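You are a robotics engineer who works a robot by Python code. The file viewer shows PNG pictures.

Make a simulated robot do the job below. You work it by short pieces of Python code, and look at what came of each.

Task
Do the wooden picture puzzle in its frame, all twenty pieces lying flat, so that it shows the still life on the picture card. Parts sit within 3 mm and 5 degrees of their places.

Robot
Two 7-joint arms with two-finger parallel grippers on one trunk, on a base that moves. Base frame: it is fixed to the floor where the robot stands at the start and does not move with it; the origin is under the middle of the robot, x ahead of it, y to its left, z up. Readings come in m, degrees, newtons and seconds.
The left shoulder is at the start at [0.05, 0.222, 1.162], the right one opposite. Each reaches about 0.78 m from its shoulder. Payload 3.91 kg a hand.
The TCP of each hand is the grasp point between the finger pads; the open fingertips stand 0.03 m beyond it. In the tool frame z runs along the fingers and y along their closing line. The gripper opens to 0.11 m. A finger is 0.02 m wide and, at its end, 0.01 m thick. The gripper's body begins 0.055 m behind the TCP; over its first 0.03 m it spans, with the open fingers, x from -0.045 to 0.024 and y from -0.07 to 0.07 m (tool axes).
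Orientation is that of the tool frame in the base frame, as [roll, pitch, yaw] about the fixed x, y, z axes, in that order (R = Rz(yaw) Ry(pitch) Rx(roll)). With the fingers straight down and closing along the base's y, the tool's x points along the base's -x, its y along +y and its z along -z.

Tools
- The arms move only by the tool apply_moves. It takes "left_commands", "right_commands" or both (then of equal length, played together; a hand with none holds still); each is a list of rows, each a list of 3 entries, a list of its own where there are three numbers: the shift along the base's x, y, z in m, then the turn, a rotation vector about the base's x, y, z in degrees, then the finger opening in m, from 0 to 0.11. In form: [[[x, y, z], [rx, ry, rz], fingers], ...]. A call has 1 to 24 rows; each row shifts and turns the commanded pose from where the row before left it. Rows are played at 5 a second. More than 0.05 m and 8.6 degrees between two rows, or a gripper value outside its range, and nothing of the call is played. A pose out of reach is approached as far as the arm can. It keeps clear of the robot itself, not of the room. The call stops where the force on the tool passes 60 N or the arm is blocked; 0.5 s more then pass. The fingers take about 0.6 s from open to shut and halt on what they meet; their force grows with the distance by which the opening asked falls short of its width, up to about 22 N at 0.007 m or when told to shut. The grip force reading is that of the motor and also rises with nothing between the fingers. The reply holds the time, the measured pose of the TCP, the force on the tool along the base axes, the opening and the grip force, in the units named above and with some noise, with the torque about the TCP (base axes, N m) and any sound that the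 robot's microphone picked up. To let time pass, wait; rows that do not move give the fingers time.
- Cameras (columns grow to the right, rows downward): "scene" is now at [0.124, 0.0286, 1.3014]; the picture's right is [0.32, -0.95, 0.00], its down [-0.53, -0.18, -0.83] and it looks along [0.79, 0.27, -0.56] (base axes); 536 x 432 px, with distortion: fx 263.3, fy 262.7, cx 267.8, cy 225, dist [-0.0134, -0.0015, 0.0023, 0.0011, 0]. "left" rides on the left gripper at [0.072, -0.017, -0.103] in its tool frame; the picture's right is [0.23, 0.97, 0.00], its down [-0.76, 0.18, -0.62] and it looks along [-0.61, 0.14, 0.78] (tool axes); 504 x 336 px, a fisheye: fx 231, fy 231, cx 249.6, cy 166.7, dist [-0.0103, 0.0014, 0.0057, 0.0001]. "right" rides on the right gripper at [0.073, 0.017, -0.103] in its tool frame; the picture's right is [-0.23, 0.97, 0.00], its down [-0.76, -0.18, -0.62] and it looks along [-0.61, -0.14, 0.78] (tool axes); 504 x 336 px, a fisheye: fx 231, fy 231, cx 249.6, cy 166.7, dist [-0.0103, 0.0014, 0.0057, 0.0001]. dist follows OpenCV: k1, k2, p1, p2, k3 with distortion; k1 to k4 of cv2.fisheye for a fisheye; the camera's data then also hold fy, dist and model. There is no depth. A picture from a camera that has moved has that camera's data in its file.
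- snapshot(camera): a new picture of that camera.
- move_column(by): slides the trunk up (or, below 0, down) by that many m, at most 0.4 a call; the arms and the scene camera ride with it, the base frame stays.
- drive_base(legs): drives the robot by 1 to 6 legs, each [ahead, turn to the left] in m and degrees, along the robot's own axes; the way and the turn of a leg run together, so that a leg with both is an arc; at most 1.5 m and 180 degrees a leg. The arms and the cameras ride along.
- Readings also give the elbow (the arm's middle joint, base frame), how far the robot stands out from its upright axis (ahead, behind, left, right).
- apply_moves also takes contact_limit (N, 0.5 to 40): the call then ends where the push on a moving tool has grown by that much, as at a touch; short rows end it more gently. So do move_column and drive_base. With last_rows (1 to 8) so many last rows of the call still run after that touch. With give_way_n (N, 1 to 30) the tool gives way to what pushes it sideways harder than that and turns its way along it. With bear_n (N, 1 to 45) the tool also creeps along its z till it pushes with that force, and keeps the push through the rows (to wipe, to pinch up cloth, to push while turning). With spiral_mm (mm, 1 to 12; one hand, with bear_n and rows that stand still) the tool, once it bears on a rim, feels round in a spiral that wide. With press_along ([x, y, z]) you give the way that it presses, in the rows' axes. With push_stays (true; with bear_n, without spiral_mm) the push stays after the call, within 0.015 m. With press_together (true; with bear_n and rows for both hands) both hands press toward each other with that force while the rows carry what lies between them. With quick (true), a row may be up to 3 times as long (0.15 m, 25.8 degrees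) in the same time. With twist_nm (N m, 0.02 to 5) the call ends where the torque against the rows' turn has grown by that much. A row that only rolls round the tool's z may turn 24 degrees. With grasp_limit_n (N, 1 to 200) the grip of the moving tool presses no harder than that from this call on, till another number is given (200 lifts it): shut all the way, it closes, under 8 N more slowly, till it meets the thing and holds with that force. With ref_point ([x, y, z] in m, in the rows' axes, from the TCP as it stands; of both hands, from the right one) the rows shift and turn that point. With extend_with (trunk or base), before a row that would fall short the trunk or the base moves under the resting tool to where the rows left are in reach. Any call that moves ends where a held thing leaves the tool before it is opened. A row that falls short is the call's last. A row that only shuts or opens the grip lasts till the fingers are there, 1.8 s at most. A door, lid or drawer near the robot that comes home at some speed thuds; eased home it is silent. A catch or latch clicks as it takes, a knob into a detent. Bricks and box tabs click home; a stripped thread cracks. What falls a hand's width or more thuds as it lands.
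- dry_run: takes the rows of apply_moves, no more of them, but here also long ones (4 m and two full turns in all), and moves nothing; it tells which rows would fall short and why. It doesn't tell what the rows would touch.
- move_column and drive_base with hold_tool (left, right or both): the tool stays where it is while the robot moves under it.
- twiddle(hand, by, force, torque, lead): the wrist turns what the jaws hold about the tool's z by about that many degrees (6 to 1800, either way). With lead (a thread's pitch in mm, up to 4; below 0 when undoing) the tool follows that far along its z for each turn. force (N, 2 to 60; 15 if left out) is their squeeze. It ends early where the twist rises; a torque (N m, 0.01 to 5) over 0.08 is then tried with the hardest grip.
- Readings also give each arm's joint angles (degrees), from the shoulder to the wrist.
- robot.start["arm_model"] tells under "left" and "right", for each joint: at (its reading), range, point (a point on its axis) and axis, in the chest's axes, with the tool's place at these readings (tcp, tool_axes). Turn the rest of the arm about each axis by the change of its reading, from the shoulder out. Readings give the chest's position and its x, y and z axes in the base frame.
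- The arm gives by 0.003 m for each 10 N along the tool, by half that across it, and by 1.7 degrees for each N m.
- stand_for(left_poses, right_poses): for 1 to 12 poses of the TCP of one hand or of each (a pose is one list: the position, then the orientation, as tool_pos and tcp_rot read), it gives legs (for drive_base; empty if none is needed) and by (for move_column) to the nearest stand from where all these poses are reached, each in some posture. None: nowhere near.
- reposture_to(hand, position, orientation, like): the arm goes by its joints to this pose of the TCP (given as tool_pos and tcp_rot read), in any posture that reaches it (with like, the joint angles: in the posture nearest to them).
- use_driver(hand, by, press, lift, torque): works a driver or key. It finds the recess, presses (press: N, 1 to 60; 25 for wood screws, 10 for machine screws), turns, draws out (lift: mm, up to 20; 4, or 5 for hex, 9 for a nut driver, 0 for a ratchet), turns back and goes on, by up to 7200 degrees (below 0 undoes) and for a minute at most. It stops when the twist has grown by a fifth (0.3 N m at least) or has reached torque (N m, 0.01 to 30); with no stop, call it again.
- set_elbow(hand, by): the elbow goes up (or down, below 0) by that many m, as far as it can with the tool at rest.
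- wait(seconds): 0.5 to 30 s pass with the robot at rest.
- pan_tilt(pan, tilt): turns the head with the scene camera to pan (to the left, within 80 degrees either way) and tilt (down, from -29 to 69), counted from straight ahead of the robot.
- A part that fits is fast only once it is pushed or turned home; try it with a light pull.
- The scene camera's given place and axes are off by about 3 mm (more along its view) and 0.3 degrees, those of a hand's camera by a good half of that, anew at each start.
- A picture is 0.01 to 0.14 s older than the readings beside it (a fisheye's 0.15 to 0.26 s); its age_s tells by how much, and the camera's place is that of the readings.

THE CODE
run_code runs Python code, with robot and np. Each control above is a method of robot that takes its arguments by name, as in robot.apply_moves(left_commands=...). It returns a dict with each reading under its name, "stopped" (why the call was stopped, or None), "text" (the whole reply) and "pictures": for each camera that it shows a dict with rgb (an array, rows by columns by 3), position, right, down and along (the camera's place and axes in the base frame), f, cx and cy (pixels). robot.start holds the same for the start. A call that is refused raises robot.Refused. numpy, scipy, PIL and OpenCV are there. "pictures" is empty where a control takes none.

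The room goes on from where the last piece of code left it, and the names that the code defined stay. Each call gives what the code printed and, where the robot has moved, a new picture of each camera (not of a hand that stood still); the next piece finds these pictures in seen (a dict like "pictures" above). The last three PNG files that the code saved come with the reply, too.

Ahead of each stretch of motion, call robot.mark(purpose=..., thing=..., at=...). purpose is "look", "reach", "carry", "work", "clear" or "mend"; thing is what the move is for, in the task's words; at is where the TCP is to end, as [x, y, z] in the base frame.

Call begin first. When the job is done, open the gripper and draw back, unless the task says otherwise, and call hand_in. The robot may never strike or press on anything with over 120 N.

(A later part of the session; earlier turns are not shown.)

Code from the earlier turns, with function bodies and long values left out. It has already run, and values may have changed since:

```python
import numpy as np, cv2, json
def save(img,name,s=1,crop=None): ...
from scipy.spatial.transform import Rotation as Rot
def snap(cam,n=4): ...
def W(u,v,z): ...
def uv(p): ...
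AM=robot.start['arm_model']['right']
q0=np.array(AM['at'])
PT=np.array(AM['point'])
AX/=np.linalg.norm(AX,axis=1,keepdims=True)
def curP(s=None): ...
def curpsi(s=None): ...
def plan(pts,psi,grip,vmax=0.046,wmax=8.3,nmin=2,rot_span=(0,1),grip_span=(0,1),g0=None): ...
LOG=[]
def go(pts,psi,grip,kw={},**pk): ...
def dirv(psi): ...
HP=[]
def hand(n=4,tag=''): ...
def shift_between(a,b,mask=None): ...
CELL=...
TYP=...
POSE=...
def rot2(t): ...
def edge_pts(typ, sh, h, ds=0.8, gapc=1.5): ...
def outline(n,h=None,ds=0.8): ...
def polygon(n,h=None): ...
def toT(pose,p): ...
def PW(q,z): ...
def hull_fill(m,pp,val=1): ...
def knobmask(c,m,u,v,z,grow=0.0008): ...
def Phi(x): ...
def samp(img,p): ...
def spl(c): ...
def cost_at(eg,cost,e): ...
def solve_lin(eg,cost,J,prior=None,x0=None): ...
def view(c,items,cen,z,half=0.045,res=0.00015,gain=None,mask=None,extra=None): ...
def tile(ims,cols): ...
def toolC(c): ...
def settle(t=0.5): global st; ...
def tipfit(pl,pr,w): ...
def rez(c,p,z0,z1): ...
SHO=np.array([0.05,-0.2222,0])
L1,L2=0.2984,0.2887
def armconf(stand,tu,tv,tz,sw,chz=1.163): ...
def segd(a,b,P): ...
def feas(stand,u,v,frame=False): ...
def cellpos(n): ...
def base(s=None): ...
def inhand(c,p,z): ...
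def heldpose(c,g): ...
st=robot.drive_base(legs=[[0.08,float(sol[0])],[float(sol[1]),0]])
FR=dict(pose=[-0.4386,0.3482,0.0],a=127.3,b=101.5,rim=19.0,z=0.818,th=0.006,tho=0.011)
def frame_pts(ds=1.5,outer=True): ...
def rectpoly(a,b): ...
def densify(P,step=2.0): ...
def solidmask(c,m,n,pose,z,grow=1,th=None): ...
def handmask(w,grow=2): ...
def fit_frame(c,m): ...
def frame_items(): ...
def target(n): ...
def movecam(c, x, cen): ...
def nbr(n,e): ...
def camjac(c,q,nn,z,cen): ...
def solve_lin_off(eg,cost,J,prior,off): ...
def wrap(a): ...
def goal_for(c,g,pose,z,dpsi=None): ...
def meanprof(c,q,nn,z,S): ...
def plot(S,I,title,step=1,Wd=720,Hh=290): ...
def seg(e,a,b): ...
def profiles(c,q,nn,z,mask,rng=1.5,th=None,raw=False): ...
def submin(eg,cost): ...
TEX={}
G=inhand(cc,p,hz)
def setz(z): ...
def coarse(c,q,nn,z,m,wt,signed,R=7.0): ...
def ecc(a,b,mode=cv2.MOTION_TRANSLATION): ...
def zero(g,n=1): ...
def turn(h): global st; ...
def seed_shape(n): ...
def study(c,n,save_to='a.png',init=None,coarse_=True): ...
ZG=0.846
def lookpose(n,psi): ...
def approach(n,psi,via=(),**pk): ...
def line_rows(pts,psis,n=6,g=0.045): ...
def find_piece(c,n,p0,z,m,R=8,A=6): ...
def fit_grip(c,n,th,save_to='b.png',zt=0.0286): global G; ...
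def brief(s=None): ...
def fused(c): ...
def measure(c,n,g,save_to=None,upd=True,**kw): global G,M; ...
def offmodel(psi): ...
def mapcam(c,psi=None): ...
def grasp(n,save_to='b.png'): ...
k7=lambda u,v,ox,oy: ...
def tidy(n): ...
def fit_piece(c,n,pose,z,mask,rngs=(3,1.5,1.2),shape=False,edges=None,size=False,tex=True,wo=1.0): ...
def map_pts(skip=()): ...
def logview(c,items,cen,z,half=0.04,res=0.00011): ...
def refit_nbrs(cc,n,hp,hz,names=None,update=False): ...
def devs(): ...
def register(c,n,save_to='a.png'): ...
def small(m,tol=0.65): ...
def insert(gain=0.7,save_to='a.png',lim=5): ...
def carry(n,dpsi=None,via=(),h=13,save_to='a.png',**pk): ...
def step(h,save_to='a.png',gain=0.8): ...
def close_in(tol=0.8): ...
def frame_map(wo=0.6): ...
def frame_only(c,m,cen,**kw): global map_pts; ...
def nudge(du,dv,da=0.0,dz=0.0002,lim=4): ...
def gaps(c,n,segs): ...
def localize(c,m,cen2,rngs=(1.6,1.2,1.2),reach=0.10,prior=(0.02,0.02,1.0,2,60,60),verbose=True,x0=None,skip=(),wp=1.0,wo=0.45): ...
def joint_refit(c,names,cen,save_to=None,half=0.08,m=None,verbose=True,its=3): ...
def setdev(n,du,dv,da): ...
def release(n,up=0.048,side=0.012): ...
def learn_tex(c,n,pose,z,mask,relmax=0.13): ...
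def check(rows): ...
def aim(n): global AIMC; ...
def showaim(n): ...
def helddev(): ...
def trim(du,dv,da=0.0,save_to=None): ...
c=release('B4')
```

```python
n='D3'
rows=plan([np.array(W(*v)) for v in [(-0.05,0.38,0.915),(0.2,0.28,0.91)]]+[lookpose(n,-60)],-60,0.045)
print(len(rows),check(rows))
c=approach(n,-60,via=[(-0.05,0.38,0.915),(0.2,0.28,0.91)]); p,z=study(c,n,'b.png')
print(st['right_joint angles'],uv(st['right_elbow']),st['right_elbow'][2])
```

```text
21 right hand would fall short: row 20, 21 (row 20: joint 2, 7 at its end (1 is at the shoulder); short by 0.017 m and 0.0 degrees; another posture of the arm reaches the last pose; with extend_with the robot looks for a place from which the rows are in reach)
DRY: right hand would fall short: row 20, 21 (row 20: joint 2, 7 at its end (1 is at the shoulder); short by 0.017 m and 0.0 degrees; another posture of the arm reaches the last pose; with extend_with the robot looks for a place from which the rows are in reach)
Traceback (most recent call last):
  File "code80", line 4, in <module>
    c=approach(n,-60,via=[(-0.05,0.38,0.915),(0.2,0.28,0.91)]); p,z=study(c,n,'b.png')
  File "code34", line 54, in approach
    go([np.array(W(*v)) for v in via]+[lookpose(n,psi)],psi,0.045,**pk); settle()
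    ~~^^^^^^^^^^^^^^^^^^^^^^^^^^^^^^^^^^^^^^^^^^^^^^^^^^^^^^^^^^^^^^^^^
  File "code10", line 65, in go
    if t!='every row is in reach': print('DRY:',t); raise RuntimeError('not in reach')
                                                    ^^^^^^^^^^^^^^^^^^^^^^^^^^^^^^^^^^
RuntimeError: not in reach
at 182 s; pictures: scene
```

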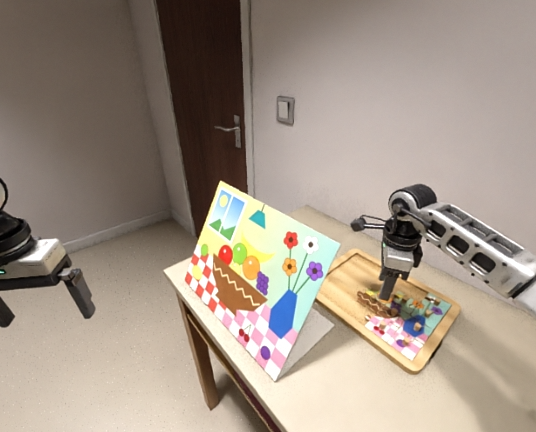

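```python
for ps in (-70,-80,-90,-100,-120,-140):
    rows=plan([np.array(W(*v)) for v in [(-0.05,0.38,0.915),(0.2,0.28,0.91)]]+[lookpose(n,ps),PW(np.array(POSE[n][:2]),ZG)],ps,0.045)
    print(ps,len(rows),check(rows)[:160])
for l in LOG[-40:]:
    p=l['right_tool_pos']; print(np.round(uv(p),3),p[2],l['right_tcp_rot'][2],l['right_joint angles'],np.round(uv(l['right_elbow']),2),l['right_elbow'][2])
```

```text
-70 22 right hand would fall short: row 21, 22 (row 21: joint 2, 3, 7 at its end (1 is at the shoulder); short by 0.018 m and 0.0 degrees; another posture of the arm r
-80 22 right hand would fall short: row 21 (row 21: joint 2, 3 at its end (1 is at the shoulder); short by 0.019 m and 1.0 degrees; another posture of the arm reaches 
-90 22 right hand would fall short: row 21 (row 21: joint 2, 3 at its end (1 is at the shoulder); short by 0.019 m and 1.0 degrees; another posture of the arm reaches 
-100 22 right hand would fall short: row 21 (row 21: joint 2, 3 at its end (1 is at the shoulder); short by 0.02 m and 1.0 degrees; another posture of the arm reaches t
-120 22 right hand would fall short: row 21 (row 21: joint 2, 3 at its end (1 is at the shoulder); short by 0.023 m and 2.0 degrees; another posture of the arm reaches 
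-140 22 every row is in reach
[-0.393  0.32 ] 0.845 -35.0 [-66.9, 146.3, 17.3, 82.3, -48.1, 40.2, 119.7] [-0.21  0.25] 1.2469
[-0.393  0.321] 0.8445 -34.2 [-66.8, 146.1, 17.4, 82.4, -48.2, 40.3, 119.0] [-0.21  0.25] 1.2443
[-0.38   0.318] 0.8915 -34.1 [-58.4, 140.2, 19.7, 88.7, -55.4, 46.9, 123.1] [-0.17  0.25] 1.2719
[0.179 0.234] 0.8819 125.0 [52.8, 142.8, -115.1, 106.8, -64.6, 39.1, -111.0] [0.17 0.05] 1.2927
[0.162 0.225] 0.8462 125.0 [48.7, 136.0, -120.3, 109.1, -65.4, 27.3, -106.4] [0.16 0.08] 1.288
[0.162 0.225] 0.8464 125.0 [48.7, 136.0, -120.3, 109.1, -65.4, 27.3, -106.4] [0.16 0.08] 1.288
[-0.335  0.376] 0.8598 127.9 [40.7, 55.7, -37.3, 80.2, -116.5, 93.5, -47.0] [-0.07  0.25] 1.0386
[-0.334  0.375] 0.8501 127.9 [40.1, 55.3, -37.7, 79.5, -116.9, 92.2, -47.2] [-0.07  0.26] 1.0336
[-0.335  0.377] 0.8526 127.3 [40.4, 55.3, -37.6, 79.3, -116.9, 92.5, -46.9] [-0.08  0.25] 1.0376
[-0.335  0.376] 0.8439 127.3 [39.9, 55.0, -37.9, 78.7, -117.2, 91.4, -47.1] [-0.07  0.25] 1.0351
[-0.336  0.378] 0.8445 126.2 [39.7, 55.1, -37.8, 78.8, -117.1, 91.4, -46.1] [-0.07  0.25] 1.0358
[-0.324  0.376] 0.8899 126.3 [42.0, 59.1, -36.0, 83.8, -113.5, 97.3, -44.6] [-0.06  0.26] 1.0514
[0.05  0.225] 0.8844 157.7 [28.1, 135.6, -97.6, 127.8, -78.2, 23.1, -107.0] [0.11 0.12] 1.3386
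[0.04 0.2 ] 0.8454 157.6 [25.6, 128.0, -101.4, 129.5, -102.8, 17.2, -82.0] [0.1  0.15] 1.3148
[0.041 0.201] 0.8463 157.6 [25.4, 128.1, -101.4, 129.4, -102.3, 17.1, -82.4] [0.1  0.15] 1.3135
[-0.387  0.373] 0.8572 61.1 [49.9, 47.5, -44.2, 70.6, -118.9, 93.4, 20.0] [-0.13  0.25] 1.0393
[-0.391  0.373] 0.8528 60.6 [50.0, 46.7, -44.5, 69.2, -119.3, 92.8, 19.9] [-0.13  0.25] 1.0383
[-0.39   0.374] 0.8524 60.6 [50.0, 46.8, -44.5, 69.2, -119.2, 92.7, 19.8] [-0.13  0.25] 1.0399
[-0.389  0.375] 0.8446 60.6 [49.6, 46.3, -44.8, 68.0, -119.5, 91.6, 19.3] [-0.13  0.25] 1.0364
[-0.376  0.375] 0.8934 60.6 [51.7, 50.7, -43.1, 74.9, -116.6, 97.8, 21.5] [-0.11  0.26] 1.054
[0.059 0.152] 0.882 158.0 [34.6, 142.2, -112.0, 138.7, -104.4, 19.9, -91.6] [0.12 0.08] 1.3425
[0.051 0.136] 0.8458 157.9 [47.2, 137.8, -121.9, 138.5, -122.6, 27.0, -78.0] [0.15 0.07] 1.2988
[0.051 0.136] 0.8461 157.9 [47.2, 137.9, -121.9, 138.5, -122.6, 27.0, -78.0] [0.16 0.08] 1.299
[-0.338  0.424] 0.8576 64.6 [50.3, 53.5, -44.9, 64.6, -115.0, 89.9, 6.9] [-0.1   0.26] 1.0558
[-0.338  0.427] 0.8525 60.1 [50.4, 52.6, -44.7, 62.5, -115.4, 89.3, 10.0] [-0.11  0.26] 1.0573
[-0.339  0.428] 0.8533 60.6 [50.7, 52.6, -44.7, 62.1, -115.4, 89.4, 9.2] [-0.1   0.26] 1.0528
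[-0.342  0.426] 0.8435 60.7 [50.3, 51.7, -45.1, 61.0, -115.7, 88.2, 9.0] [-0.11  0.26] 1.0475
[-0.339  0.428] 0.8441 60.2 [49.9, 52.2, -44.9, 61.4, -115.5, 88.0, 9.4] [-0.11  0.26] 1.0511
[-0.325  0.428] 0.8935 60.3 [51.9, 57.0, -43.6, 68.1, -113.3, 93.9, 11.3] [-0.09  0.27] 1.0663
[0.332 0.215] 0.8807 132.6 [70.3, 144.7, -125.3, 73.4, -54.8, 53.3, -151.8] [0.19 0.02] 1.2332
[0.322 0.212] 0.8452 132.6 [74.1, 143.0, -130.0, 73.6, -56.4, 49.5, -150.1] [0.2  0.03] 1.2168
[0.322 0.212] 0.8455 132.6 [74.1, 143.0, -129.9, 73.7, -56.4, 49.5, -150.2] [0.2  0.02] 1.2134
[-0.156  0.355] 0.9062 131.1 [19.8, 103.6, -44.8, 106.6, -84.2, 63.5, -53.8] [0.07 0.23] 1.2234
[-0.436  0.325] 0.8568 130.9 [52.2, 40.3, -46.8, 72.1, -121.8, 95.6, -41.8] [-0.16  0.24] 1.0307
[-0.437  0.323] 0.8531 130.9 [52.0, 39.9, -47.1, 71.7, -122.0, 95.0, -41.7] [-0.16  0.24] 1.0323
[-0.44   0.323] 0.852 130.1 [52.1, 39.6, -47.1, 71.0, -122.1, 94.8, -41.5] [-0.16  0.24] 1.0333
[-0.439  0.325] 0.8503 131.0 [52.2, 39.5, -47.4, 70.5, -122.1, 94.4, -42.7] [-0.16  0.24] 1.0333
[-0.438  0.327] 0.8431 131.6 [51.8, 39.5, -47.7, 69.9, -122.2, 93.5, -43.4] [-0.16  0.24] 1.0273
[-0.44   0.325] 0.8439 131.6 [51.9, 39.3, -47.7, 69.9, -122.2, 93.5, -43.3] [-0.16  0.24] 1.0275
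[-0.427  0.323] 0.8928 131.6 [54.2, 43.3, -46.1, 76.9, -119.1, 99.7, -40.9] [-0.15  0.25] 1.0442
at 182 s; pictures: scene
```

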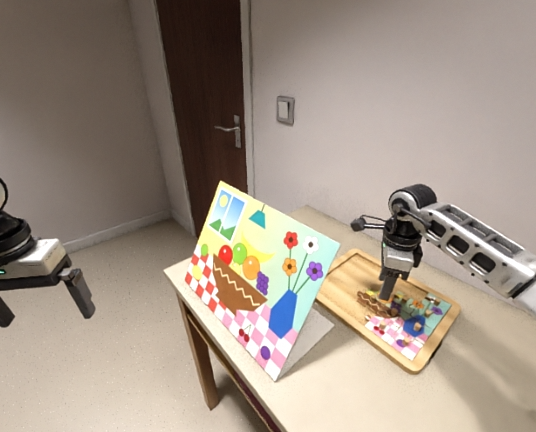

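```python
n='D3'
def tryp(pts,ps):
    rows=plan(pts,ps,0.045); return len(rows),check(rows)[:130]
gp=PW(np.array(POSE[n][:2]),ZG)
for ps in (-70,-85,-100,-140):
  for via in ([(-0.05,0.38,0.915),(0.2,0.28,0.91)],[(-0.1,0.36,0.915),(0.1,0.2,0.90)]):
    for dz,off in ((0.036,0.016),(0.028,0.008),(0.036,0.0)):
        lp=gp+[0,0,dz]+off*dirv(ps)
        print(ps,via[1],dz,off,tryp([np.array(W(*v)) for v in via]+[lp],ps))
```

```text
-70 (0.2, 0.28, 0.91) 0.036 0.016 (21, 'right hand would fall short: row 21 (row 21: joint 2, 3, 7 at its end (1 is at the shoulder); short by 0.016 m and 0.0 degrees; an')
-70 (0.2, 0.28, 0.91) 0.028 0.008 (21, 'right hand would fall short: row 21 (row 21: joint 2, 3, 7 at its end (1 is at the shoulder); short by 0.01 m and 0.0 degrees; ano')
-70 (0.2, 0.28, 0.91) 0.036 0.0 (21, 'right hand would fall short: row 21 (row 21: joint 2, 3, 7 at its end (1 is at the shoulder); short by 0.017 m and 1.0 degrees; an')
-70 (0.1, 0.2, 0.9) 0.036 0.016 (19, 'right hand would fall short: row 18, 19 (row 18: joint 2, 3, 7 at its end (1 is at the shoulder); short by 0.007 m and 0.0 degrees')
-70 (0.1, 0.2, 0.9) 0.028 0.008 (19, 'right hand would fall short: row 19 (row 19: joint 2, 3, 7 at its end (1 is at the shoulder); short by 0.014 m and 0.0 degrees; an')
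-70 (0.1, 0.2, 0.9) 0.036 0.0 (19, 'right hand would fall short: row 18, 19 (row 18: joint 2, 7 at its end (1 is at the shoulder); short by 0.009 m and 0.0 degrees; a')
-85 (0.2, 0.28, 0.91) 0.036 0.016 (21, 'right hand would fall short: row 21 (row 21: joint 2, 3 at its end (1 is at the shoulder); short by 0.014 m and 1.0 degrees; anoth')
-85 (0.2, 0.28, 0.91) 0.028 0.008 (21, 'right hand would fall short: row 21 (row 21: joint 2, 3 at its end (1 is at the shoulder); short by 0.013 m and 1.0 degrees; anoth')
-85 (0.2, 0.28, 0.91) 0.036 0.0 (21, 'right hand would fall short: row 21 (row 21: joint 2, 3 at its end (1 is at the shoulder); short by 0.007 m and 0.0 degrees; anoth')
-85 (0.1, 0.2, 0.9) 0.036 0.016 (19, 'right hand would fall short: row 19 (row 19: joint 2, 3 at its end (1 is at the shoulder); short by 0.015 m and 1.0 degrees; anoth')
-85 (0.1, 0.2, 0.9) 0.028 0.008 (19, 'right hand would fall short: row 19 (row 19: joint 2, 3 at its end (1 is at the shoulder); short by 0.014 m and 1.0 degrees; anoth')
-85 (0.1, 0.2, 0.9) 0.036 0.0 (19, 'right hand would fall short: row 19 (row 19: joint 2, 3 at its end (1 is at the shoulder); short by 0.007 m and 0.0 degrees; anoth')
-100 (0.2, 0.28, 0.91) 0.036 0.016 (21, 'right hand would fall short: row 21 (row 21: joint 2, 3 at its end (1 is at the shoulder); short by 0.017 m and 1.0 degrees; anoth')
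-100 (0.2, 0.28, 0.91) 0.028 0.008 (21, 'right hand would fall short: row 21 (row 21: joint 2, 3 at its end (1 is at the shoulder); short by 0.015 m and 1.0 degrees; anoth')
-100 (0.2, 0.28, 0.91) 0.036 0.0 (21, 'right hand would fall short: row 21 (row 21: joint 2, 3 at its end (1 is at the shoulder); short by 0.007 m and 0.0 degrees; anoth')
-100 (0.1, 0.2, 0.9) 0.036 0.016 (19, 'right hand would fall short: row 18, 19 (row 18: joint 2, 3 at its end (1 is at the shoulder); short by 0.003 m and 0.0 degrees; a')
-100 (0.1, 0.2, 0.9) 0.028 0.008 (19, 'right hand would fall short: row 19 (row 19: joint 2, 3 at its end (1 is at the shoulder); short by 0.015 m and 1.0 degrees; anoth')
-100 (0.1, 0.2, 0.9) 0.036 0.0 (19, 'right hand would fall short: row 19 (row 19: joint 2, 3 at its end (1 is at the shoulder); short by 0.008 m and 0.0 degrees; anoth')
-140 (0.2, 0.28, 0.91) 0.036 0.016 (21, 'every row is in reach')
-140 (0.2, 0.28, 0.91) 0.028 0.008 (21, 'right hand would fall short: row 21 (row 21: joint 2, 3 at its end (1 is at the shoulder); short by 0.017 m and 2.0 degrees; anoth')
-140 (0.2, 0.28, 0.91) 0.036 0.0 (21, 'right hand would fall short: row 21 (row 21: joint 2, 3 at its end (1 is at the shoulder); short by 0.007 m and 1.0 degrees; anoth')
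-140 (0.1, 0.2, 0.9) 0.036 0.016 (19, 'every row is in reach')
-140 (0.1, 0.2, 0.9) 0.028 0.008 (19, 'right hand would fall short: row 19 (row 19: joint 2, 3 at its end (1 is at the shoulder); short by 0.017 m and 2.0 degrees; anoth')
-140 (0.1, 0.2, 0.9) 0.036 0.0 (19, 'right hand would fall short: row 19 (row 19: joint 2, 3 at its end (1 is at the shoulder); short by 0.007 m and 1.0 degrees; anoth')
at 182 s; pictures: scene
```

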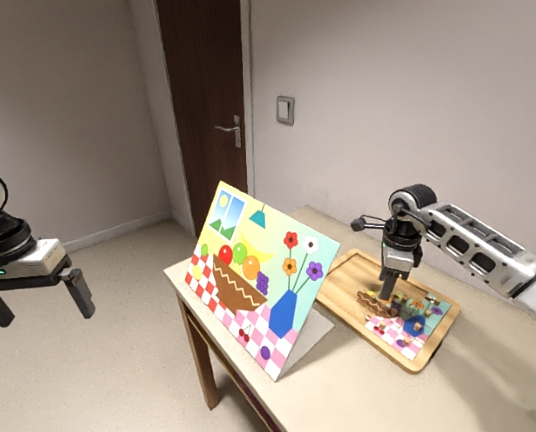

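```python
RNG=np.array(AM['range'])
def fk4(q):
    R=np.eye(3); t=np.zeros(3); pts=[]
    for i in range(4):
        pts.append(R@PT[i]+t)
        Ri=Rot.from_rotvec(AX[i]*np.radians(q[i]-q0[i])).as_matrix()
        t=t+R@(PT[i]-Ri@PT[i]); R=R@Ri
    return R@PT[5]+t,pts[3],R
print(SHO,L1,L2)
# analytic angles from a swivel
def conf(stand,tu,tv,tz,sw,chz=1.165,flip=None):
    u0,v0,h=stand; b=np.array(W(u0,v0,chz)); Rb=Rot.from_euler('z',h,degrees=True).as_matrix()
    w=Rb.T@(np.array(W(tu,tv,tz+0.19))-b); d=w-SHO; D=np.linalg.norm(d)
    if D>L1+L2-0.001: return None
    a=(L1**2-L2**2+D*D)/(2*D); rr=np.sqrt(max(L1**2-a*a,0)); e=d/D; o=np.cross(e,[0,0,1]); o/=np.linalg.norm(o); up=np.cross(o,e)
    el=SHO+a*e+rr*(np.cos(np.radians(sw))*o+np.sin(np.radians(sw))*up)
    ua=(el-SHO)/L1; fa=(w-el)/L2
    q2=np.degrees(np.arctan2(-ua[1],np.hypot(ua[0],ua[2]))); q1=np.degrees(np.arctan2(ua[0],-ua[2]))
    if (ua[0]<0 if flip is None else flip): q2=180-q2; q1=(q1+180+90)%360-90
    R12=Rot.from_rotvec(np.array([0,-1,0])*np.radians(q1))*Rot.from_rotvec(np.array([-1,0,0])*np.radians(q2))
    f=R12.inv().apply(fa); q3=np.degrees(np.arctan2(-f[1],f[0]))
    return dict(q1=q1,q2=q2,q3=q3,q4=np.degrees(np.arccos(ua@fa)),q6=np.degrees(np.arccos(-fa[2])),el=Rb@el+b,w=Rb@w+b,D=D)
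S0=base()
for l in (LOG[-8],LOG[-10],LOG[-19],LOG[-2]):
    p=l['right_tool_pos']; best=min((np.linalg.norm(conf(S0,*uv(p),p[2],sw)['el']-l['right_elbow']),sw) for sw in range(-40,180,1))
    a=conf(S0,*uv(p),p[2],best[1]); print(np.round(best,3),{k:round(float(v),1) for k,v in a.items() if k[0]=='q'},l['right_joint angles'])
```

```text
[ 0.05   -0.2222  0.    ] 0.2984 0.2887
[ 0.005 26.   ] {'q1': 6.8, 'q2': 101.7, 'q3': -32.4, 'q4': 98.8, 'q6': 63.4} [19.8, 103.6, -44.8, 106.6, -84.2, 63.5, -53.8]
[ 0.002 50.   ] {'q1': 77.0, 'q2': 139.9, 'q3': -132.5, 'q4': 65.9, 'q6': 51.1} [74.1, 143.0, -130.0, 73.6, -56.4, 49.5, -150.1]
[ 0.004 64.   ] {'q1': 50.3, 'q2': 134.4, 'q3': -124.6, 'q4': 130.2, 'q6': 24.6} [47.2, 137.8, -121.9, 138.5, -122.6, 27.0, -78.0]
[  0.004 -28.   ] {'q1': 55.4, 'q2': 36.9, 'q3': -50.6, 'q4': 62.0, 'q6': 90.9} [51.9, 39.3, -47.7, 69.9, -122.2, 93.5, -43.3]
at 182 s; pictures: none, as the robot has not moved
```

```python
import scipy.optimize as so
def wristC(stand,tu,tv,tz,chz):
    u0,v0,h=stand; b=np.array(W(u0,v0,chz)); Rb=Rot.from_euler('z',h,degrees=True).as_matrix()
    return Rb.T@(np.array(W(tu,tv,tz+0.19))-b),Rb,b
def sols(stand,tu,tv,tz,chz=1.165,q3s=range(-170,-60,5),init=(60,135,100)):
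    w,Rb,b=wristC(stand,tu,tv,tz,chz); out=[]; x=np.array(init,float)
    for q3 in q3s:
        r_=so.least_squares(lambda x:(fk4([x[0],x[1],q3,x[2]])[0]-w)*100,x,max_nfev=30)
        if r_.cost<1e-3:
            x=r_.x; ww,el,R=fk4([x[0],x[1],q3,x[2]]); out.append((x[0],x[1],q3,x[2],*uv(Rb@el+b),(Rb@el+b)[2]))
    return np.array(out)
def margin(stand,tu,tv,tz,chz=1.165):
    s=sols(stand,tu,tv,tz,chz,q3s=range(-100,-160,-4))
    if len(s)==0: return None
    m=np.min(np.stack([147-s[:,1],147+s[:,2],144-s[:,3],170-s[:,0]]),0); return round(float(m.max()),1)
REM=['D3','B5','D4','A5','D2','C2','D1','C4','D5','A3','C5','A2']
for chz in (1.165,1.2,1.238):
  for h in (69.6,80,90):
    print(chz,h,{n:margin((S0[0],S0[1],h),*POSE[n][:2],0.865,chz) for n in REM})
```

```text
1.165 69.6 {'D3': 28.9, 'B5': 12.5, 'D4': -5.0, 'A5': None, 'D2': -15.9, 'C2': 17.8, 'D1': -11.2, 'C4': 3.0, 'D5': -5.0, 'A3': 35.4, 'C5': 3.0, 'A2': 24.6}
1.165 80 {'D3': 37.8, 'B5': None, 'D4': -16.6, 'A5': None, 'D2': 12.1, 'C2': 24.1, 'D1': -0.0, 'C4': -5.3, 'D5': -13.0, 'A3': 11.0, 'C5': -3.9, 'A2': 35.5}
1.165 90 {'D3': 47.0, 'B5': None, 'D4': -27.8, 'A5': None, 'D2': 20.1, 'C2': 32.0, 'D1': 7.1, 'C4': -14.9, 'D5': None, 'A3': 3.0, 'C5': None, 'A2': 7.0}
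1.2 69.6 {'D3': 32.0, 'B5': 13.2, 'D4': -5.3, 'A5': None, 'D2': -1.0, 'C2': 21.1, 'D1': -21.1, 'C4': 3.0, 'D5': -5.0, 'A3': 40.3, 'C5': 3.0, 'A2': 30.9}
1.2 80 {'D3': 40.8, 'B5': None, 'D4': -17.1, 'A5': None, 'D2': 15.6, 'C2': 27.3, 'D1': 4.1, 'C4': -6.1, 'D5': -12.7, 'A3': 11.0, 'C5': -2.5, 'A2': 13.0}
1.2 90 {'D3': 47.0, 'B5': None, 'D4': -27.5, 'A5': None, 'D2': 23.3, 'C2': 35.0, 'D1': 10.8, 'C4': -14.9, 'D5': None, 'A3': 2.7, 'C5': None, 'A2': 6.4}
1.238 69.6 {'D3': -6.6, 'B5': 18.4, 'D4': -7.5, 'A5': None, 'D2': -5.0, 'C2': 25.6, 'D1': -12.3, 'C4': 0.5, 'D5': -5.1, 'A3': 46.2, 'C5': 3.0, 'A2': 37.8}
1.238 80 {'D3': 45.0, 'B5': None, 'D4': -17.6, 'A5': None, 'D2': 20.3, 'C2': -4.4, 'D1': 9.5, 'C4': -7.0, 'D5': -11.8, 'A3': 8.5, 'C5': None, 'A2': 45.4}
1.238 90 {'D3': 47.0, 'B5': None, 'D4': -27.1, 'A5': None, 'D2': 27.8, 'C2': 39.2, 'D1': 15.7, 'C4': -14.8, 'D5': None, 'A3': 2.0, 'C5': None, 'A2': 3.3}
at 182 s; pictures: none, as the robot has not moved
```

```python
np.set_printoptions(suppress=True,linewidth=200)
def family(stand,tu,tv,tz,chz=1.165,step=10):
    w,Rb,b=wristC(stand,tu,tv,tz,chz); out=[]
    for sw in range(-60,241,step):
        a=conf(stand,tu,tv,tz,sw,chz)
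        if a is None: return []
        d=w-SHO; e=d/np.linalg.norm(d); o=np.cross(e,[0,0,1]); o/=np.linalg.norm(o); up=np.cross(o,e)
        nrm=-np.sin(np.radians(sw))*o+np.cos(np.radians(sw))*up
        best=None
        for fl in (False,True):
            a=conf(stand,tu,tv,tz,sw,chz,fl)
            def f(x):
                ww,el,R=fk4(x); return np.r_[(ww-w)*100,((el-SHO)@nrm)*100]
            r_=so.least_squares(f,[a['q1'],a['q2'],a['q3'],a['q4']+7],max_nfev=40)
            if r_.cost>1e-3: continue
            x=r_.x.copy(); x[0]=(x[0]+128)%360-128; x[2]=(x[2]+180)%360-180
            mg=np.minimum(x-RNG[:4,0],RNG[:4,1]-x).min(); el=Rb@fk4(x)[1]+b
            out.append((sw,fl,*x,mg,*uv(el),el[2]))
    return np.array(out,float)
print(np.round(family(S0,*POSE['D3'][:2],0.865),2))
```

```text
[[ -60.      0.    -30.4    -5.37  121.29  115.14   17.63    0.03   -0.11    0.91]
 [ -60.      1.    149.6   185.36  -58.71  115.13  -38.36    0.03   -0.11    0.91]
 [ -50.      0.    -37.79   -9.28  114.78  115.14   13.72    0.05   -0.14    0.94]
 [ -50.      1.    142.21  189.27  -65.22  115.13  -42.27    0.05   -0.14    0.94]
 [ -40.      0.    -45.68  -12.29  107.73  115.14   10.71    0.06   -0.17    0.96]
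 [ -40.      1.    134.33  192.29  -72.27  115.13  -45.29    0.06   -0.17    0.96]
 [ -30.      0.    -53.96  -14.3   100.26  115.14    8.7     0.08   -0.19    1.  ]
 [ -30.      1.    126.04  194.3   -79.75  115.13  -47.3     0.08   -0.19    1.  ]
 [ -20.      0.    -62.5   -15.23   92.51  115.14    3.5     0.09   -0.21    1.03]
 [ -20.      1.    117.5   195.22  -87.5   115.13  -48.22    0.09   -0.21    1.03]
 [ -10.      0.    -71.11  -15.02   84.69  115.14   -5.11    0.11   -0.21    1.07]
 [ -10.      1.    108.9   195.02  -95.31  115.13  -48.02    0.11   -0.21    1.07]
 [   0.      0.    -79.58  -13.7    77.02  115.14  -13.58    0.12   -0.21    1.11]
 [   0.      1.    100.43  193.7  -102.98  115.13  -46.7     0.12   -0.21    1.11]
 [  10.      0.    -87.73  -11.31   69.68  115.15  -21.73    0.13   -0.21    1.15]
 [  10.      1.     92.27  191.31 -110.32  115.13  -44.31    0.13   -0.21    1.15]
 [  20.      0.    -95.44   -7.96   62.82  115.15  -29.44    0.14   -0.2     1.18]
 [  20.      1.     84.56  187.96 -117.18  115.13  -40.96    0.14   -0.2     1.18]
 [  30.      0.   -102.65   -3.76   56.51  115.15  -36.65    0.15   -0.18    1.22]
 [  30.      1.     77.35  183.75 -123.49  115.13  -36.75    0.15   -0.18    1.22]
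 [  40.      0.   -109.34    1.18   50.79  115.15  -43.34    0.16   -0.15    1.25]
 [  40.      1.     70.66  178.82 -129.21  115.13  -31.82    0.16   -0.15    1.25]
 [  50.      0.   -115.55    6.72   45.65  115.15  -49.55    0.16   -0.12    1.28]
 [  50.      1.     64.45  173.28 -134.35  115.13  -26.28    0.16   -0.12    1.28]
 [  60.      0.   -121.34   12.77   41.07  115.15  -55.34    0.16   -0.09    1.3 ]
 [  60.      1.     58.67  167.23 -138.93  115.13  -20.23    0.16   -0.09    1.3 ]
 [  70.      0.   -126.78   19.23   37.    115.15  -60.78    0.16   -0.05    1.32]
 [  70.      1.     53.23  160.77 -143.    115.13  -13.77    0.16   -0.05    1.32]
 [  80.      0.    228.04   26.02   33.43  115.15  -58.04    0.16   -0.01    1.33]
 [  80.      1.     48.04  153.98 -146.57  115.13   -6.98    0.16   -0.01    1.33]
 [  90.      0.    222.99   33.08   30.36  115.15  -52.99    0.15    0.03    1.33]
 [  90.      1.     43.    146.92 -149.64  115.13   -2.64    0.15    0.03    1.33]
 [ 100.      0.    217.96   40.35   27.81  115.15  -47.96    0.14    0.07    1.33]
 [ 100.      1.     37.96  139.65 -152.2   115.13   -5.2     0.14    0.07    1.33]
 [ 110.      0.    212.74   47.77   25.88  115.15  -42.74    0.13    0.11    1.32]
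 [ 110.      1.     32.75  132.23 -154.13  115.13   -7.13    0.13    0.11    1.32]
 [ 120.      0.    207.03   55.29   24.79  115.14  -37.03    0.12    0.15    1.3 ]
 [ 120.      1.     27.04  124.71 -155.21  115.13   -8.21    0.12    0.15    1.3 ]
 [ 130.      0.    200.22   62.84   25.08  115.15  -30.22    0.1     0.18    1.28]
 [ 130.      1.     20.23  117.16 -154.93  115.13   -7.93    0.1     0.18    1.28]
 [ 140.      0.    190.86   70.29   28.11  115.15  -20.86    0.09    0.2     1.25]
 [ 140.      1.     10.88  109.71 -151.9   115.13   -4.9     0.09    0.2     1.25]
 [ 150.      0.    174.51   77.31   38.29  115.15   -4.51    0.07    0.23    1.22]
 [ 150.      1.     -5.46  102.68 -141.73  115.13    5.27    0.07    0.23    1.22]
 [ 160.      0.    135.19   82.39   71.5   115.15   28.85    0.06    0.24    1.18]
 [ 160.      1.    -44.77   97.61 -108.54  115.13   21.23    0.06    0.24    1.18]
 [ 170.      0.     75.59   81.02  125.02  115.14   21.98    0.04    0.25    1.15]
 [ 170.      1.   -104.37   98.98  -55.01  115.14  -38.37    0.04    0.25    1.15]
 [ 180.      0.     47.66   74.87  146.83  115.14    0.17    0.03    0.25    1.11]
 [ 180.      1.    227.68  105.13  -33.19  115.14  -57.68    0.03    0.25    1.11]
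 [ 190.      0.     34.78   67.62  153.49  115.14   -6.49    0.02    0.24    1.07]
 [ 190.      1.    214.79  112.38  -26.53  115.14  -44.79    0.02    0.24    1.07]
 [ 200.      0.     26.62   60.11  155.27  115.14   -8.27    0.01    0.23    1.03]
 [ 200.      1.    206.63  119.89  -24.75  115.14  -36.63    0.01    0.23    1.03]
 [ 210.      0.     20.31   52.56  154.96  115.14   -7.96   -0.      0.21    1.  ]
 [ 210.      1.    200.32  127.43  -25.05  115.14  -30.32   -0.      0.21    1.  ]
 [ 220.      0.     14.83   45.07  153.53  115.14   -6.53   -0.01    0.19    0.96]
 [ 220.      1.    194.84  134.92  -26.48  115.14  -24.84   -0.01    0.19    0.96]
 [ 230.      0.      9.71   37.7   151.36  115.14   -4.36   -0.01    0.16    0.94]
 [ 230.      1.    189.71  142.3   -28.65  115.14  -19.71   -0.01    0.16    0.94]
 [ 240.      0.      4.69   30.5   148.61  115.14   -1.61   -0.01    0.12    0.91]
 [ 240.      1.    184.69  149.5   -31.4   115.14  -14.69   -0.01    0.12    0.91]]
at 182 s; pictures: none, as the robot has not moved
```

```python
n='B5'; ps=-140; via=[(-0.08,0.36,0.915),(0.2,0.27,0.91)]
gp=PW(np.array(POSE[n][:2]),ZG)
rows=plan([np.array(W(*v)) for v in via]+[lookpose(n,ps)],ps,0.045); print(len(rows),check(rows))
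rows2=line_rows([W(*via[0]),W(*via[1]),lookpose(n,ps),gp,gp+[0,0,0.06]],[-80,-110,ps,ps,ps],n=4); print(robot.dry_run(right_commands=rows2)['text'])
if check(rows)=='every row is in reach':
    c=approach(n,ps,via=via); p,z=study(c,n,'b.png')
    print(st['right_joint angles'],uv(st['right_elbow']),st['right_elbow'][2])
```

```text
21 every row is in reach
every row is in reach
t 186.6 uvz [0.4161 0.2184 0.8827] psi -140.0 F [0.0, 1.1, -0.5] w 0.0456 q [84, 135, -135, 37, -45, 67, -80] elb [0.19 0.06 1.17]  
  study B5 [  0.4064   0.2302 180.3194] z 0.8173 n 290 mad 0.16 [-0.21, 0.17, -0.1, 0.02] tex 88 {0: [1.1, 6.0, 7.2], 2: [2.4, 7.0, 6.3], 3: [-1.8, 5.7, 6.8]}
     mate 0 C1 [1.3 7.3 6.2]
     mate 3 B1 [-1.6  6.6  5.9]
[83.7, 134.9, -134.6, 37.0, -44.9, 66.9, -80.1] [0.1939 0.0609] 1.171
at 187 s; pictures: scene, right, b.png
```

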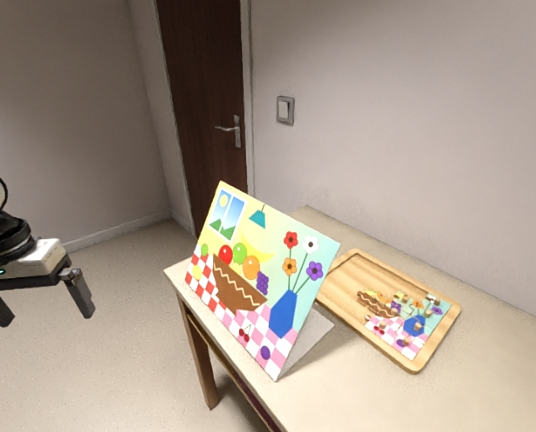

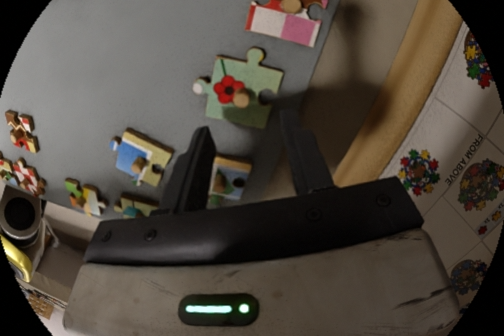

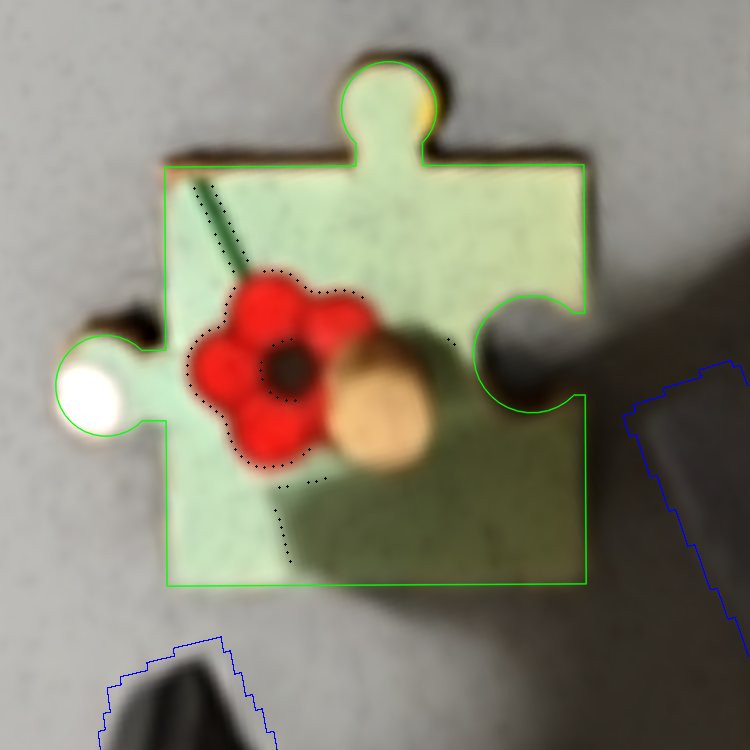

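```python
print([np.shape(x) for x in TEX[n]])
q=toT(p,TEX[n][0])-p[:2]; keep=(q[:,1]>-0.0116)&(q[:,0]<0.005)
TEX[n]=tuple(x[keep] for x in TEX[n]); print(keep.sum())
pg=grasp(n)
d=wrap(target(n)[2]-pg[2]); d=d if d>0 else d+360; print('dpsi',d)
m=carry(n,dpsi=d,via=[(0.15,0.31,0.905),(-0.12,0.39,0.905)])
refit_nbrs(m['cc'],n,m['p'],m['hz'],['B1','C1','B2']); showaim(n); print(helddev())
```

```text
[(88, 2), (88, 2)]
74
t 189.8 uvz [0.4084 0.2261 0.8457] psi -139.9 F [0.1, 0.2, 0.7] w 0.0299 q [94, 134, -134, 33, -56, 66, -78] elb [0.19 0.06 1.14] stopped in row 8 (right hand): the force on the tool changed by as much as  
  grasp touched True dz -0.5
t 190.8 uvz [0.4083 0.2261 0.8462] psi -139.9 F [-0.7, 0.3, 1.7] w 0.0108 q [94, 134, -134, 34, -56, 66, -78] elb [0.19 0.07 1.14]  
  G [ 3.78 -2.11 29.2 ] theta 180.39 half 25.15 n 221 50 mad 0.1 [-0.02, 0.19, 0.12, 0.03]
dpsi 179.58107335806574
t 197.5 uvz [-0.3927  0.4282  0.8594] psi 39.6 F [0.0, -0.3, 0.9] w 0.0108 q [67, 46, -68, 50, -106, 84, -148] elb [-0.16  0.26  1.09]  
  reading-goal [-1.2  0.3  1.8]
loc [-0.3 -2.3] [ 0.3  -2.62 -0.93 -0.57  0.17  0.28] sd [0.06 0.06 0.12] B1:42/-0.20 B1t:51/-0.02 B2t:97/-0.13 B4:62/0.14 B4t:80/-0.08 C1t:89/0.09 C3t:13/-0.16 F1:55/-0.04 F2:85/0.33 F4:31/-0.34 F5:29/-0.45 F6:40/0.06
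  shift [-0.06  0.16  0.01] half 25.3 n 219 50 | ERR [-0.24 -1.73 -0.29] height 13.55
     nbr B1 moved [ 0.09  0.37 -1.17] dev [-0.56 -0.48  0.43] n 270 51 [0.08, None, -0.17, 0.21]
     nbr C1 moved [0.03 0.08 0.18] dev [ 0.77 -1.08 -0.09] n 284 90 [-0.0, -0.31, None, -0.25]
     nbr B2 moved [-0.3   0.11 -0.56] dev [ 0.01 -0.93 -0.98] n 303 99 [-0.13, -0.27, 0.01, None]
aim [-0.11 -0.57 -0.35] clearance 0.07
[-0.35 -2.29 -0.65]
at 198 s; pictures: scene, right, b.png, a.png
```

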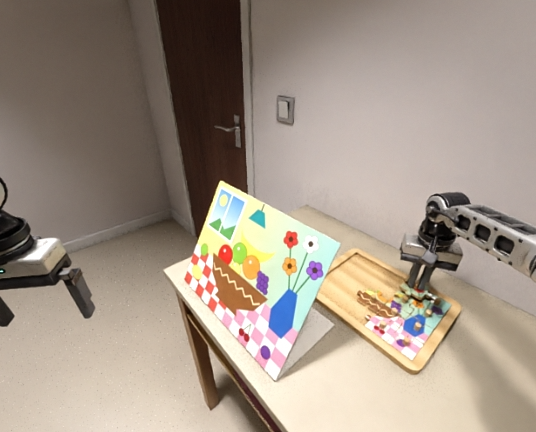

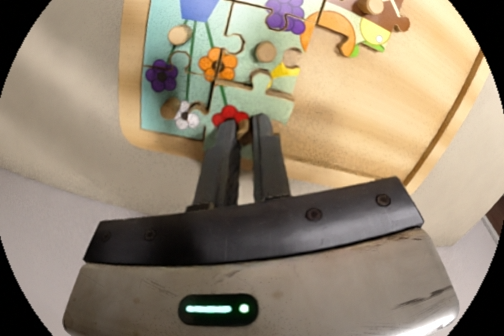

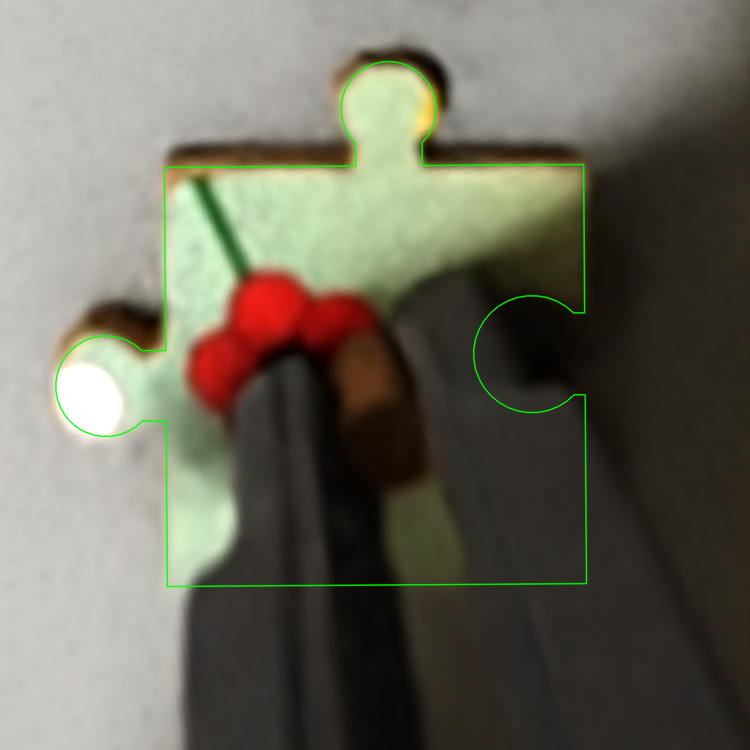

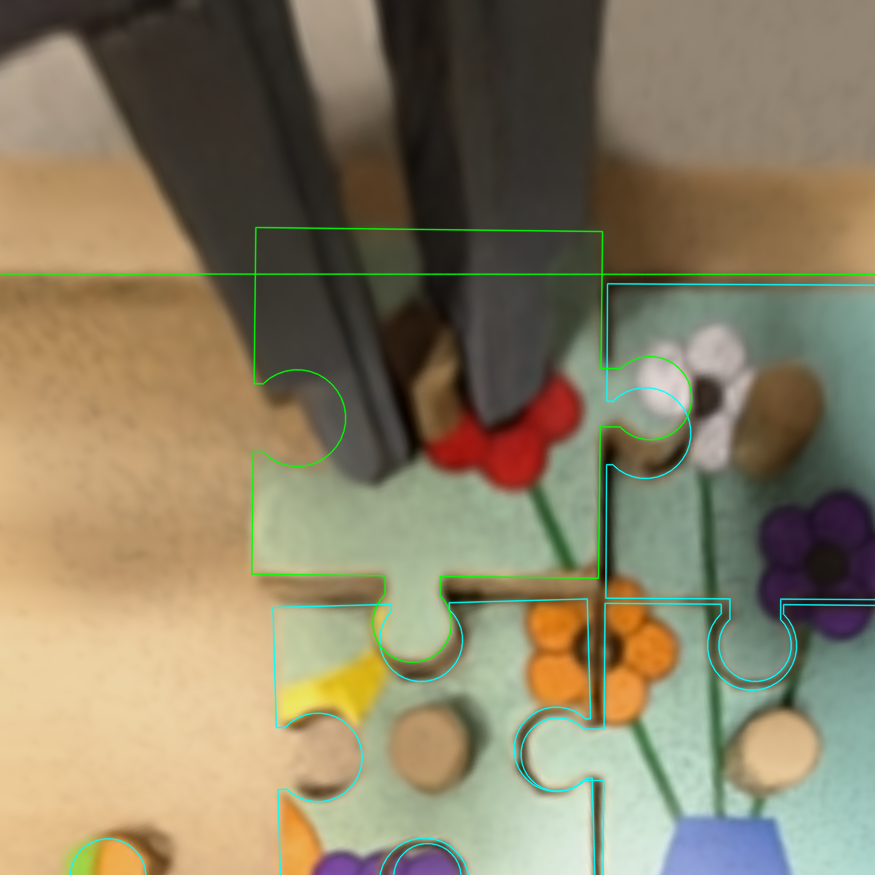

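```python
refit_nbrs(m['cc'],n,m['p'],m['hz'],['B1','C1'],update=True)
m=measure(HP[-1],n,G,None,upd=False); refit_nbrs(m['cc'],n,m['p'],m['hz'],['B1','C1'],update=True); showaim(n)
m=close_in(0.75); print(helddev())
if small(m,0.9):
    m=insert(0.7); print(helddev()); refit_nbrs(m['cc'],n,m['p'],m['hz'],['B1','C1'])
```

```text
nbr B1 moved [ 0.09  0.37 -1.17] dev [-0.56 -0.48  0.43] n 270 51 [0.08, None, -0.17, 0.21]
     nbr C1 moved [0.03 0.08 0.18] dev [ 0.77 -1.08 -0.09] n 284 90 [-0.0, -0.31, None, -0.25]
loc [-0.2 -2.3] [ 0.34 -2.63 -0.83 -0.6   0.14  0.23] sd [0.06 0.06 0.11] B1:35/-0.18 B1t:51/-0.02 B2t:97/-0.08 B4:62/0.16 B4t:80/-0.08 C1t:90/0.07 C3t:13/-0.17 F1:55/-0.09 F2:84/0.39 F4:31/-0.26 F5:29/-0.43 F6:41/-0.02
  shift [-0.02  0.09  0.  ] half 25.28 n 219 50 | ERR [-0.49 -1.71 -0.31] height 13.65
     nbr B1 moved [ 0.06  0.05 -0.23] dev [-0.5  -0.44  0.2 ] n 270 51 [0.05, None, -0.15, -0.04]
     nbr C1 moved [ 0.09  0.04 -0.02] dev [ 0.86 -1.04 -0.11] n 285 91 [0.02, -0.3, None, -0.24]
aim [ 0.25 -0.47 -0.36] clearance 0.28
t 199.0 uvz [-0.3913  0.4289  0.8528] psi 40.0 F [-0.9, -0.1, 0.0] w 0.0108 q [67, 46, -68, 49, -106, 83, -150] elb [-0.16  0.26  1.08]  
loc [ 0.3 -1.6] [ 0.97 -2.1  -0.18 -0.68  0.14  0.28] sd [0.05 0.05 0.11] B1:35/-0.21 B1t:51/0.00 B2t:96/-0.06 B4:62/0.24 B4t:80/-0.12 C1t:94/0.05 C3t:11/-0.17 F1:50/-0.06 F2:80/0.42 F4:30/-0.28 F5:24/-0.71 F6:40/0.22
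  shift [-0.12  0.02  0.15] half 25.24 n 216 49 | ERR [ 0.85 -0.26  0.22] height 7.82
  asked [ 0.44  1.44 -5.35] got [ 1.33  1.45 -5.83]
t 200.0 uvz [-0.3931  0.4295  0.8521] psi 40.0 F [0.3, 0.2, -0.4] w 0.0108 q [67, 45, -68, 48, -106, 83, -150] elb [-0.16  0.26  1.08]  
loc [ 0.3 -2.1] [ 0.98 -2.44  0.35 -0.65  0.15  0.27] sd [0.05 0.05 0.12] B1:35/-0.06 B1t:51/0.01 B2t:95/-0.05 B4:62/0.31 B4t:78/-0.08 C1t:94/0.01 C3t:10/-0.06 F1:49/-0.04 F2:80/0.39 F4:30/-0.30 F5:26/-0.74 F6:40/0.02
  shift [ 0.02  0.04 -0.08] half 25.3 n 219 50 | ERR [-0.58 -0.31  0.15] height 7.79
  asked [-0.67  0.22 -0.02] got [-1.42 -0.05 -0.04]
[-0.33 -0.77 -0.2 ]
t 202.4 uvz [-0.3911  0.4284  0.8447] psi 39.6 F [1.6, -0.9, 3.1] w 0.0108 q [66, 45, -68, 48, -105, 82, -150] elb [-0.16  0.26  1.08]  
  sank 7.5 of 7.8
loc [ 0.1 -1.3] [ 0.77 -1.7   0.06 -0.67  0.13  0.23] sd [0.06 0.06 0.12] B1:35/-0.56 B1t:51/0.45 B2t:94/-0.14 B4:62/0.27 B4t:76/-0.16 C1t:95/0.02 C3t:10/-0.18 F1:39/0.01 F2:74/0.37 F4:31/-0.30 F5:19/-0.96 F6:38/0.17
  shift [ 0.07  0.27 -0.31] half 25.06 n 221 50 | ERR [ 1.09  0.26 -0.43] height -0.28
  F [1.5, -1.7, 3.9] blocked False
[ 1.33 -0.21 -0.79]
     nbr B1 moved [ 0.69  0.16 -0.77] dev [ 0.19 -0.28 -0.57] n 248 48 [0.01, None, -0.21, 0.48]
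     nbr C1 moved [ 0.11  0.06 -0.14] dev [ 0.98 -0.98 -0.25] n 287 93 [-0.05, -0.36, None, -0.26]
at 203 s; pictures: scene, right, a.png
```

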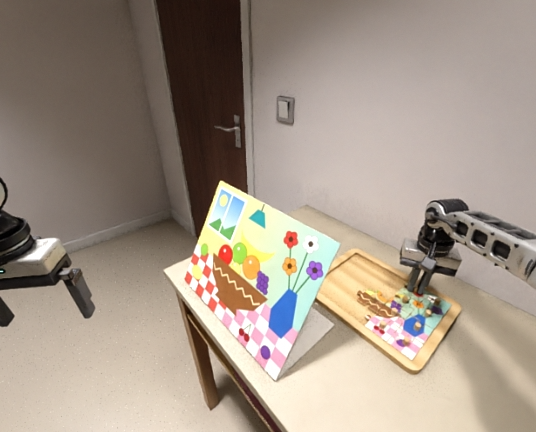

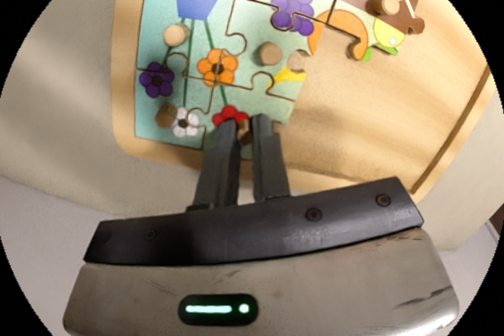

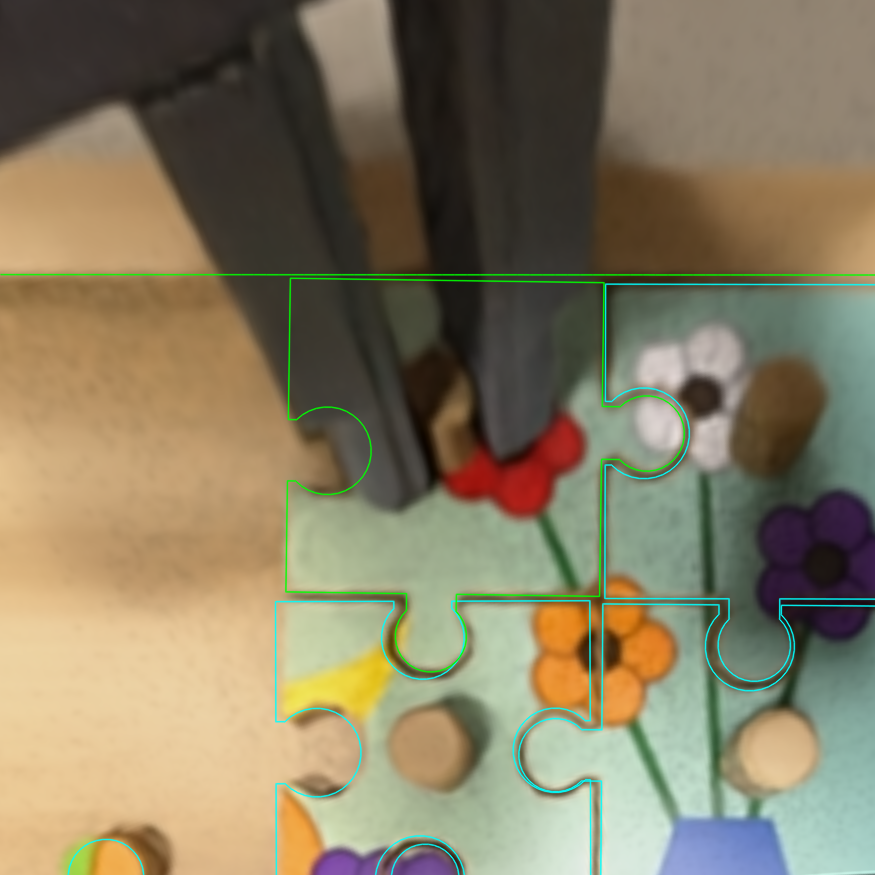

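```python
refit_nbrs(m['cc'],n,m['p'],m['hz'],['B1'],update=True)
c=release(n); cc=register(c,n); print(devs())
```

```text
nbr B1 moved [ 0.69  0.16 -0.77] dev [ 0.19 -0.28 -0.57] n 248 48 [0.01, None, -0.21, 0.48]
t 204.9 uvz [-0.3798  0.4297  0.8888] psi 39.7 F [-0.5, 0.3, 0.5] w 0.0496 q [69, 50, -67, 56, -104, 88, -147] elb [-0.14  0.27  1.1 ]  
loc [-0.1 -1.8] [-0.2  -1.68  0.87 -0.23  0.23  0.13] sd [0.1  0.14 0.21] B1:35/-0.06 B1t:49/-0.08 B2t:100/0.05 B4:66/0.05 B4t:87/-0.26 B5:22/0.13 B5t:70/-0.00 C1t:91/0.04 C3t:18/-0.09 F1:67/0.03 F2:101/0.05 F4:30/0.06 F5:48/-0.08 F6:49/0.31
  dev {'B2': [0.15, -0.03, -0.39], 'B1': [0.2, -0.03, -0.17], 'C1': [0.72, 0.0, 0.1], 'B5': [0.83, 0.21, -0.21]}
{'B3': [0.35, -0.6, -0.1], 'A4': [0.13, -0.5, 0.65], 'A1': [0.3, -0.6, 0.3], 'C3': [0.43, 0.09, -0.23], 'B2': [0.15, -0.03, -0.39], 'B1': [0.2, -0.03, -0.17], 'C1': [0.72, 0.0, 0.1], 'B4': [-0.48, -0.21, -0.24], 'B5': [0.83, 0.21, -0.21]}
at 205 s; pictures: scene, right, a.png
```

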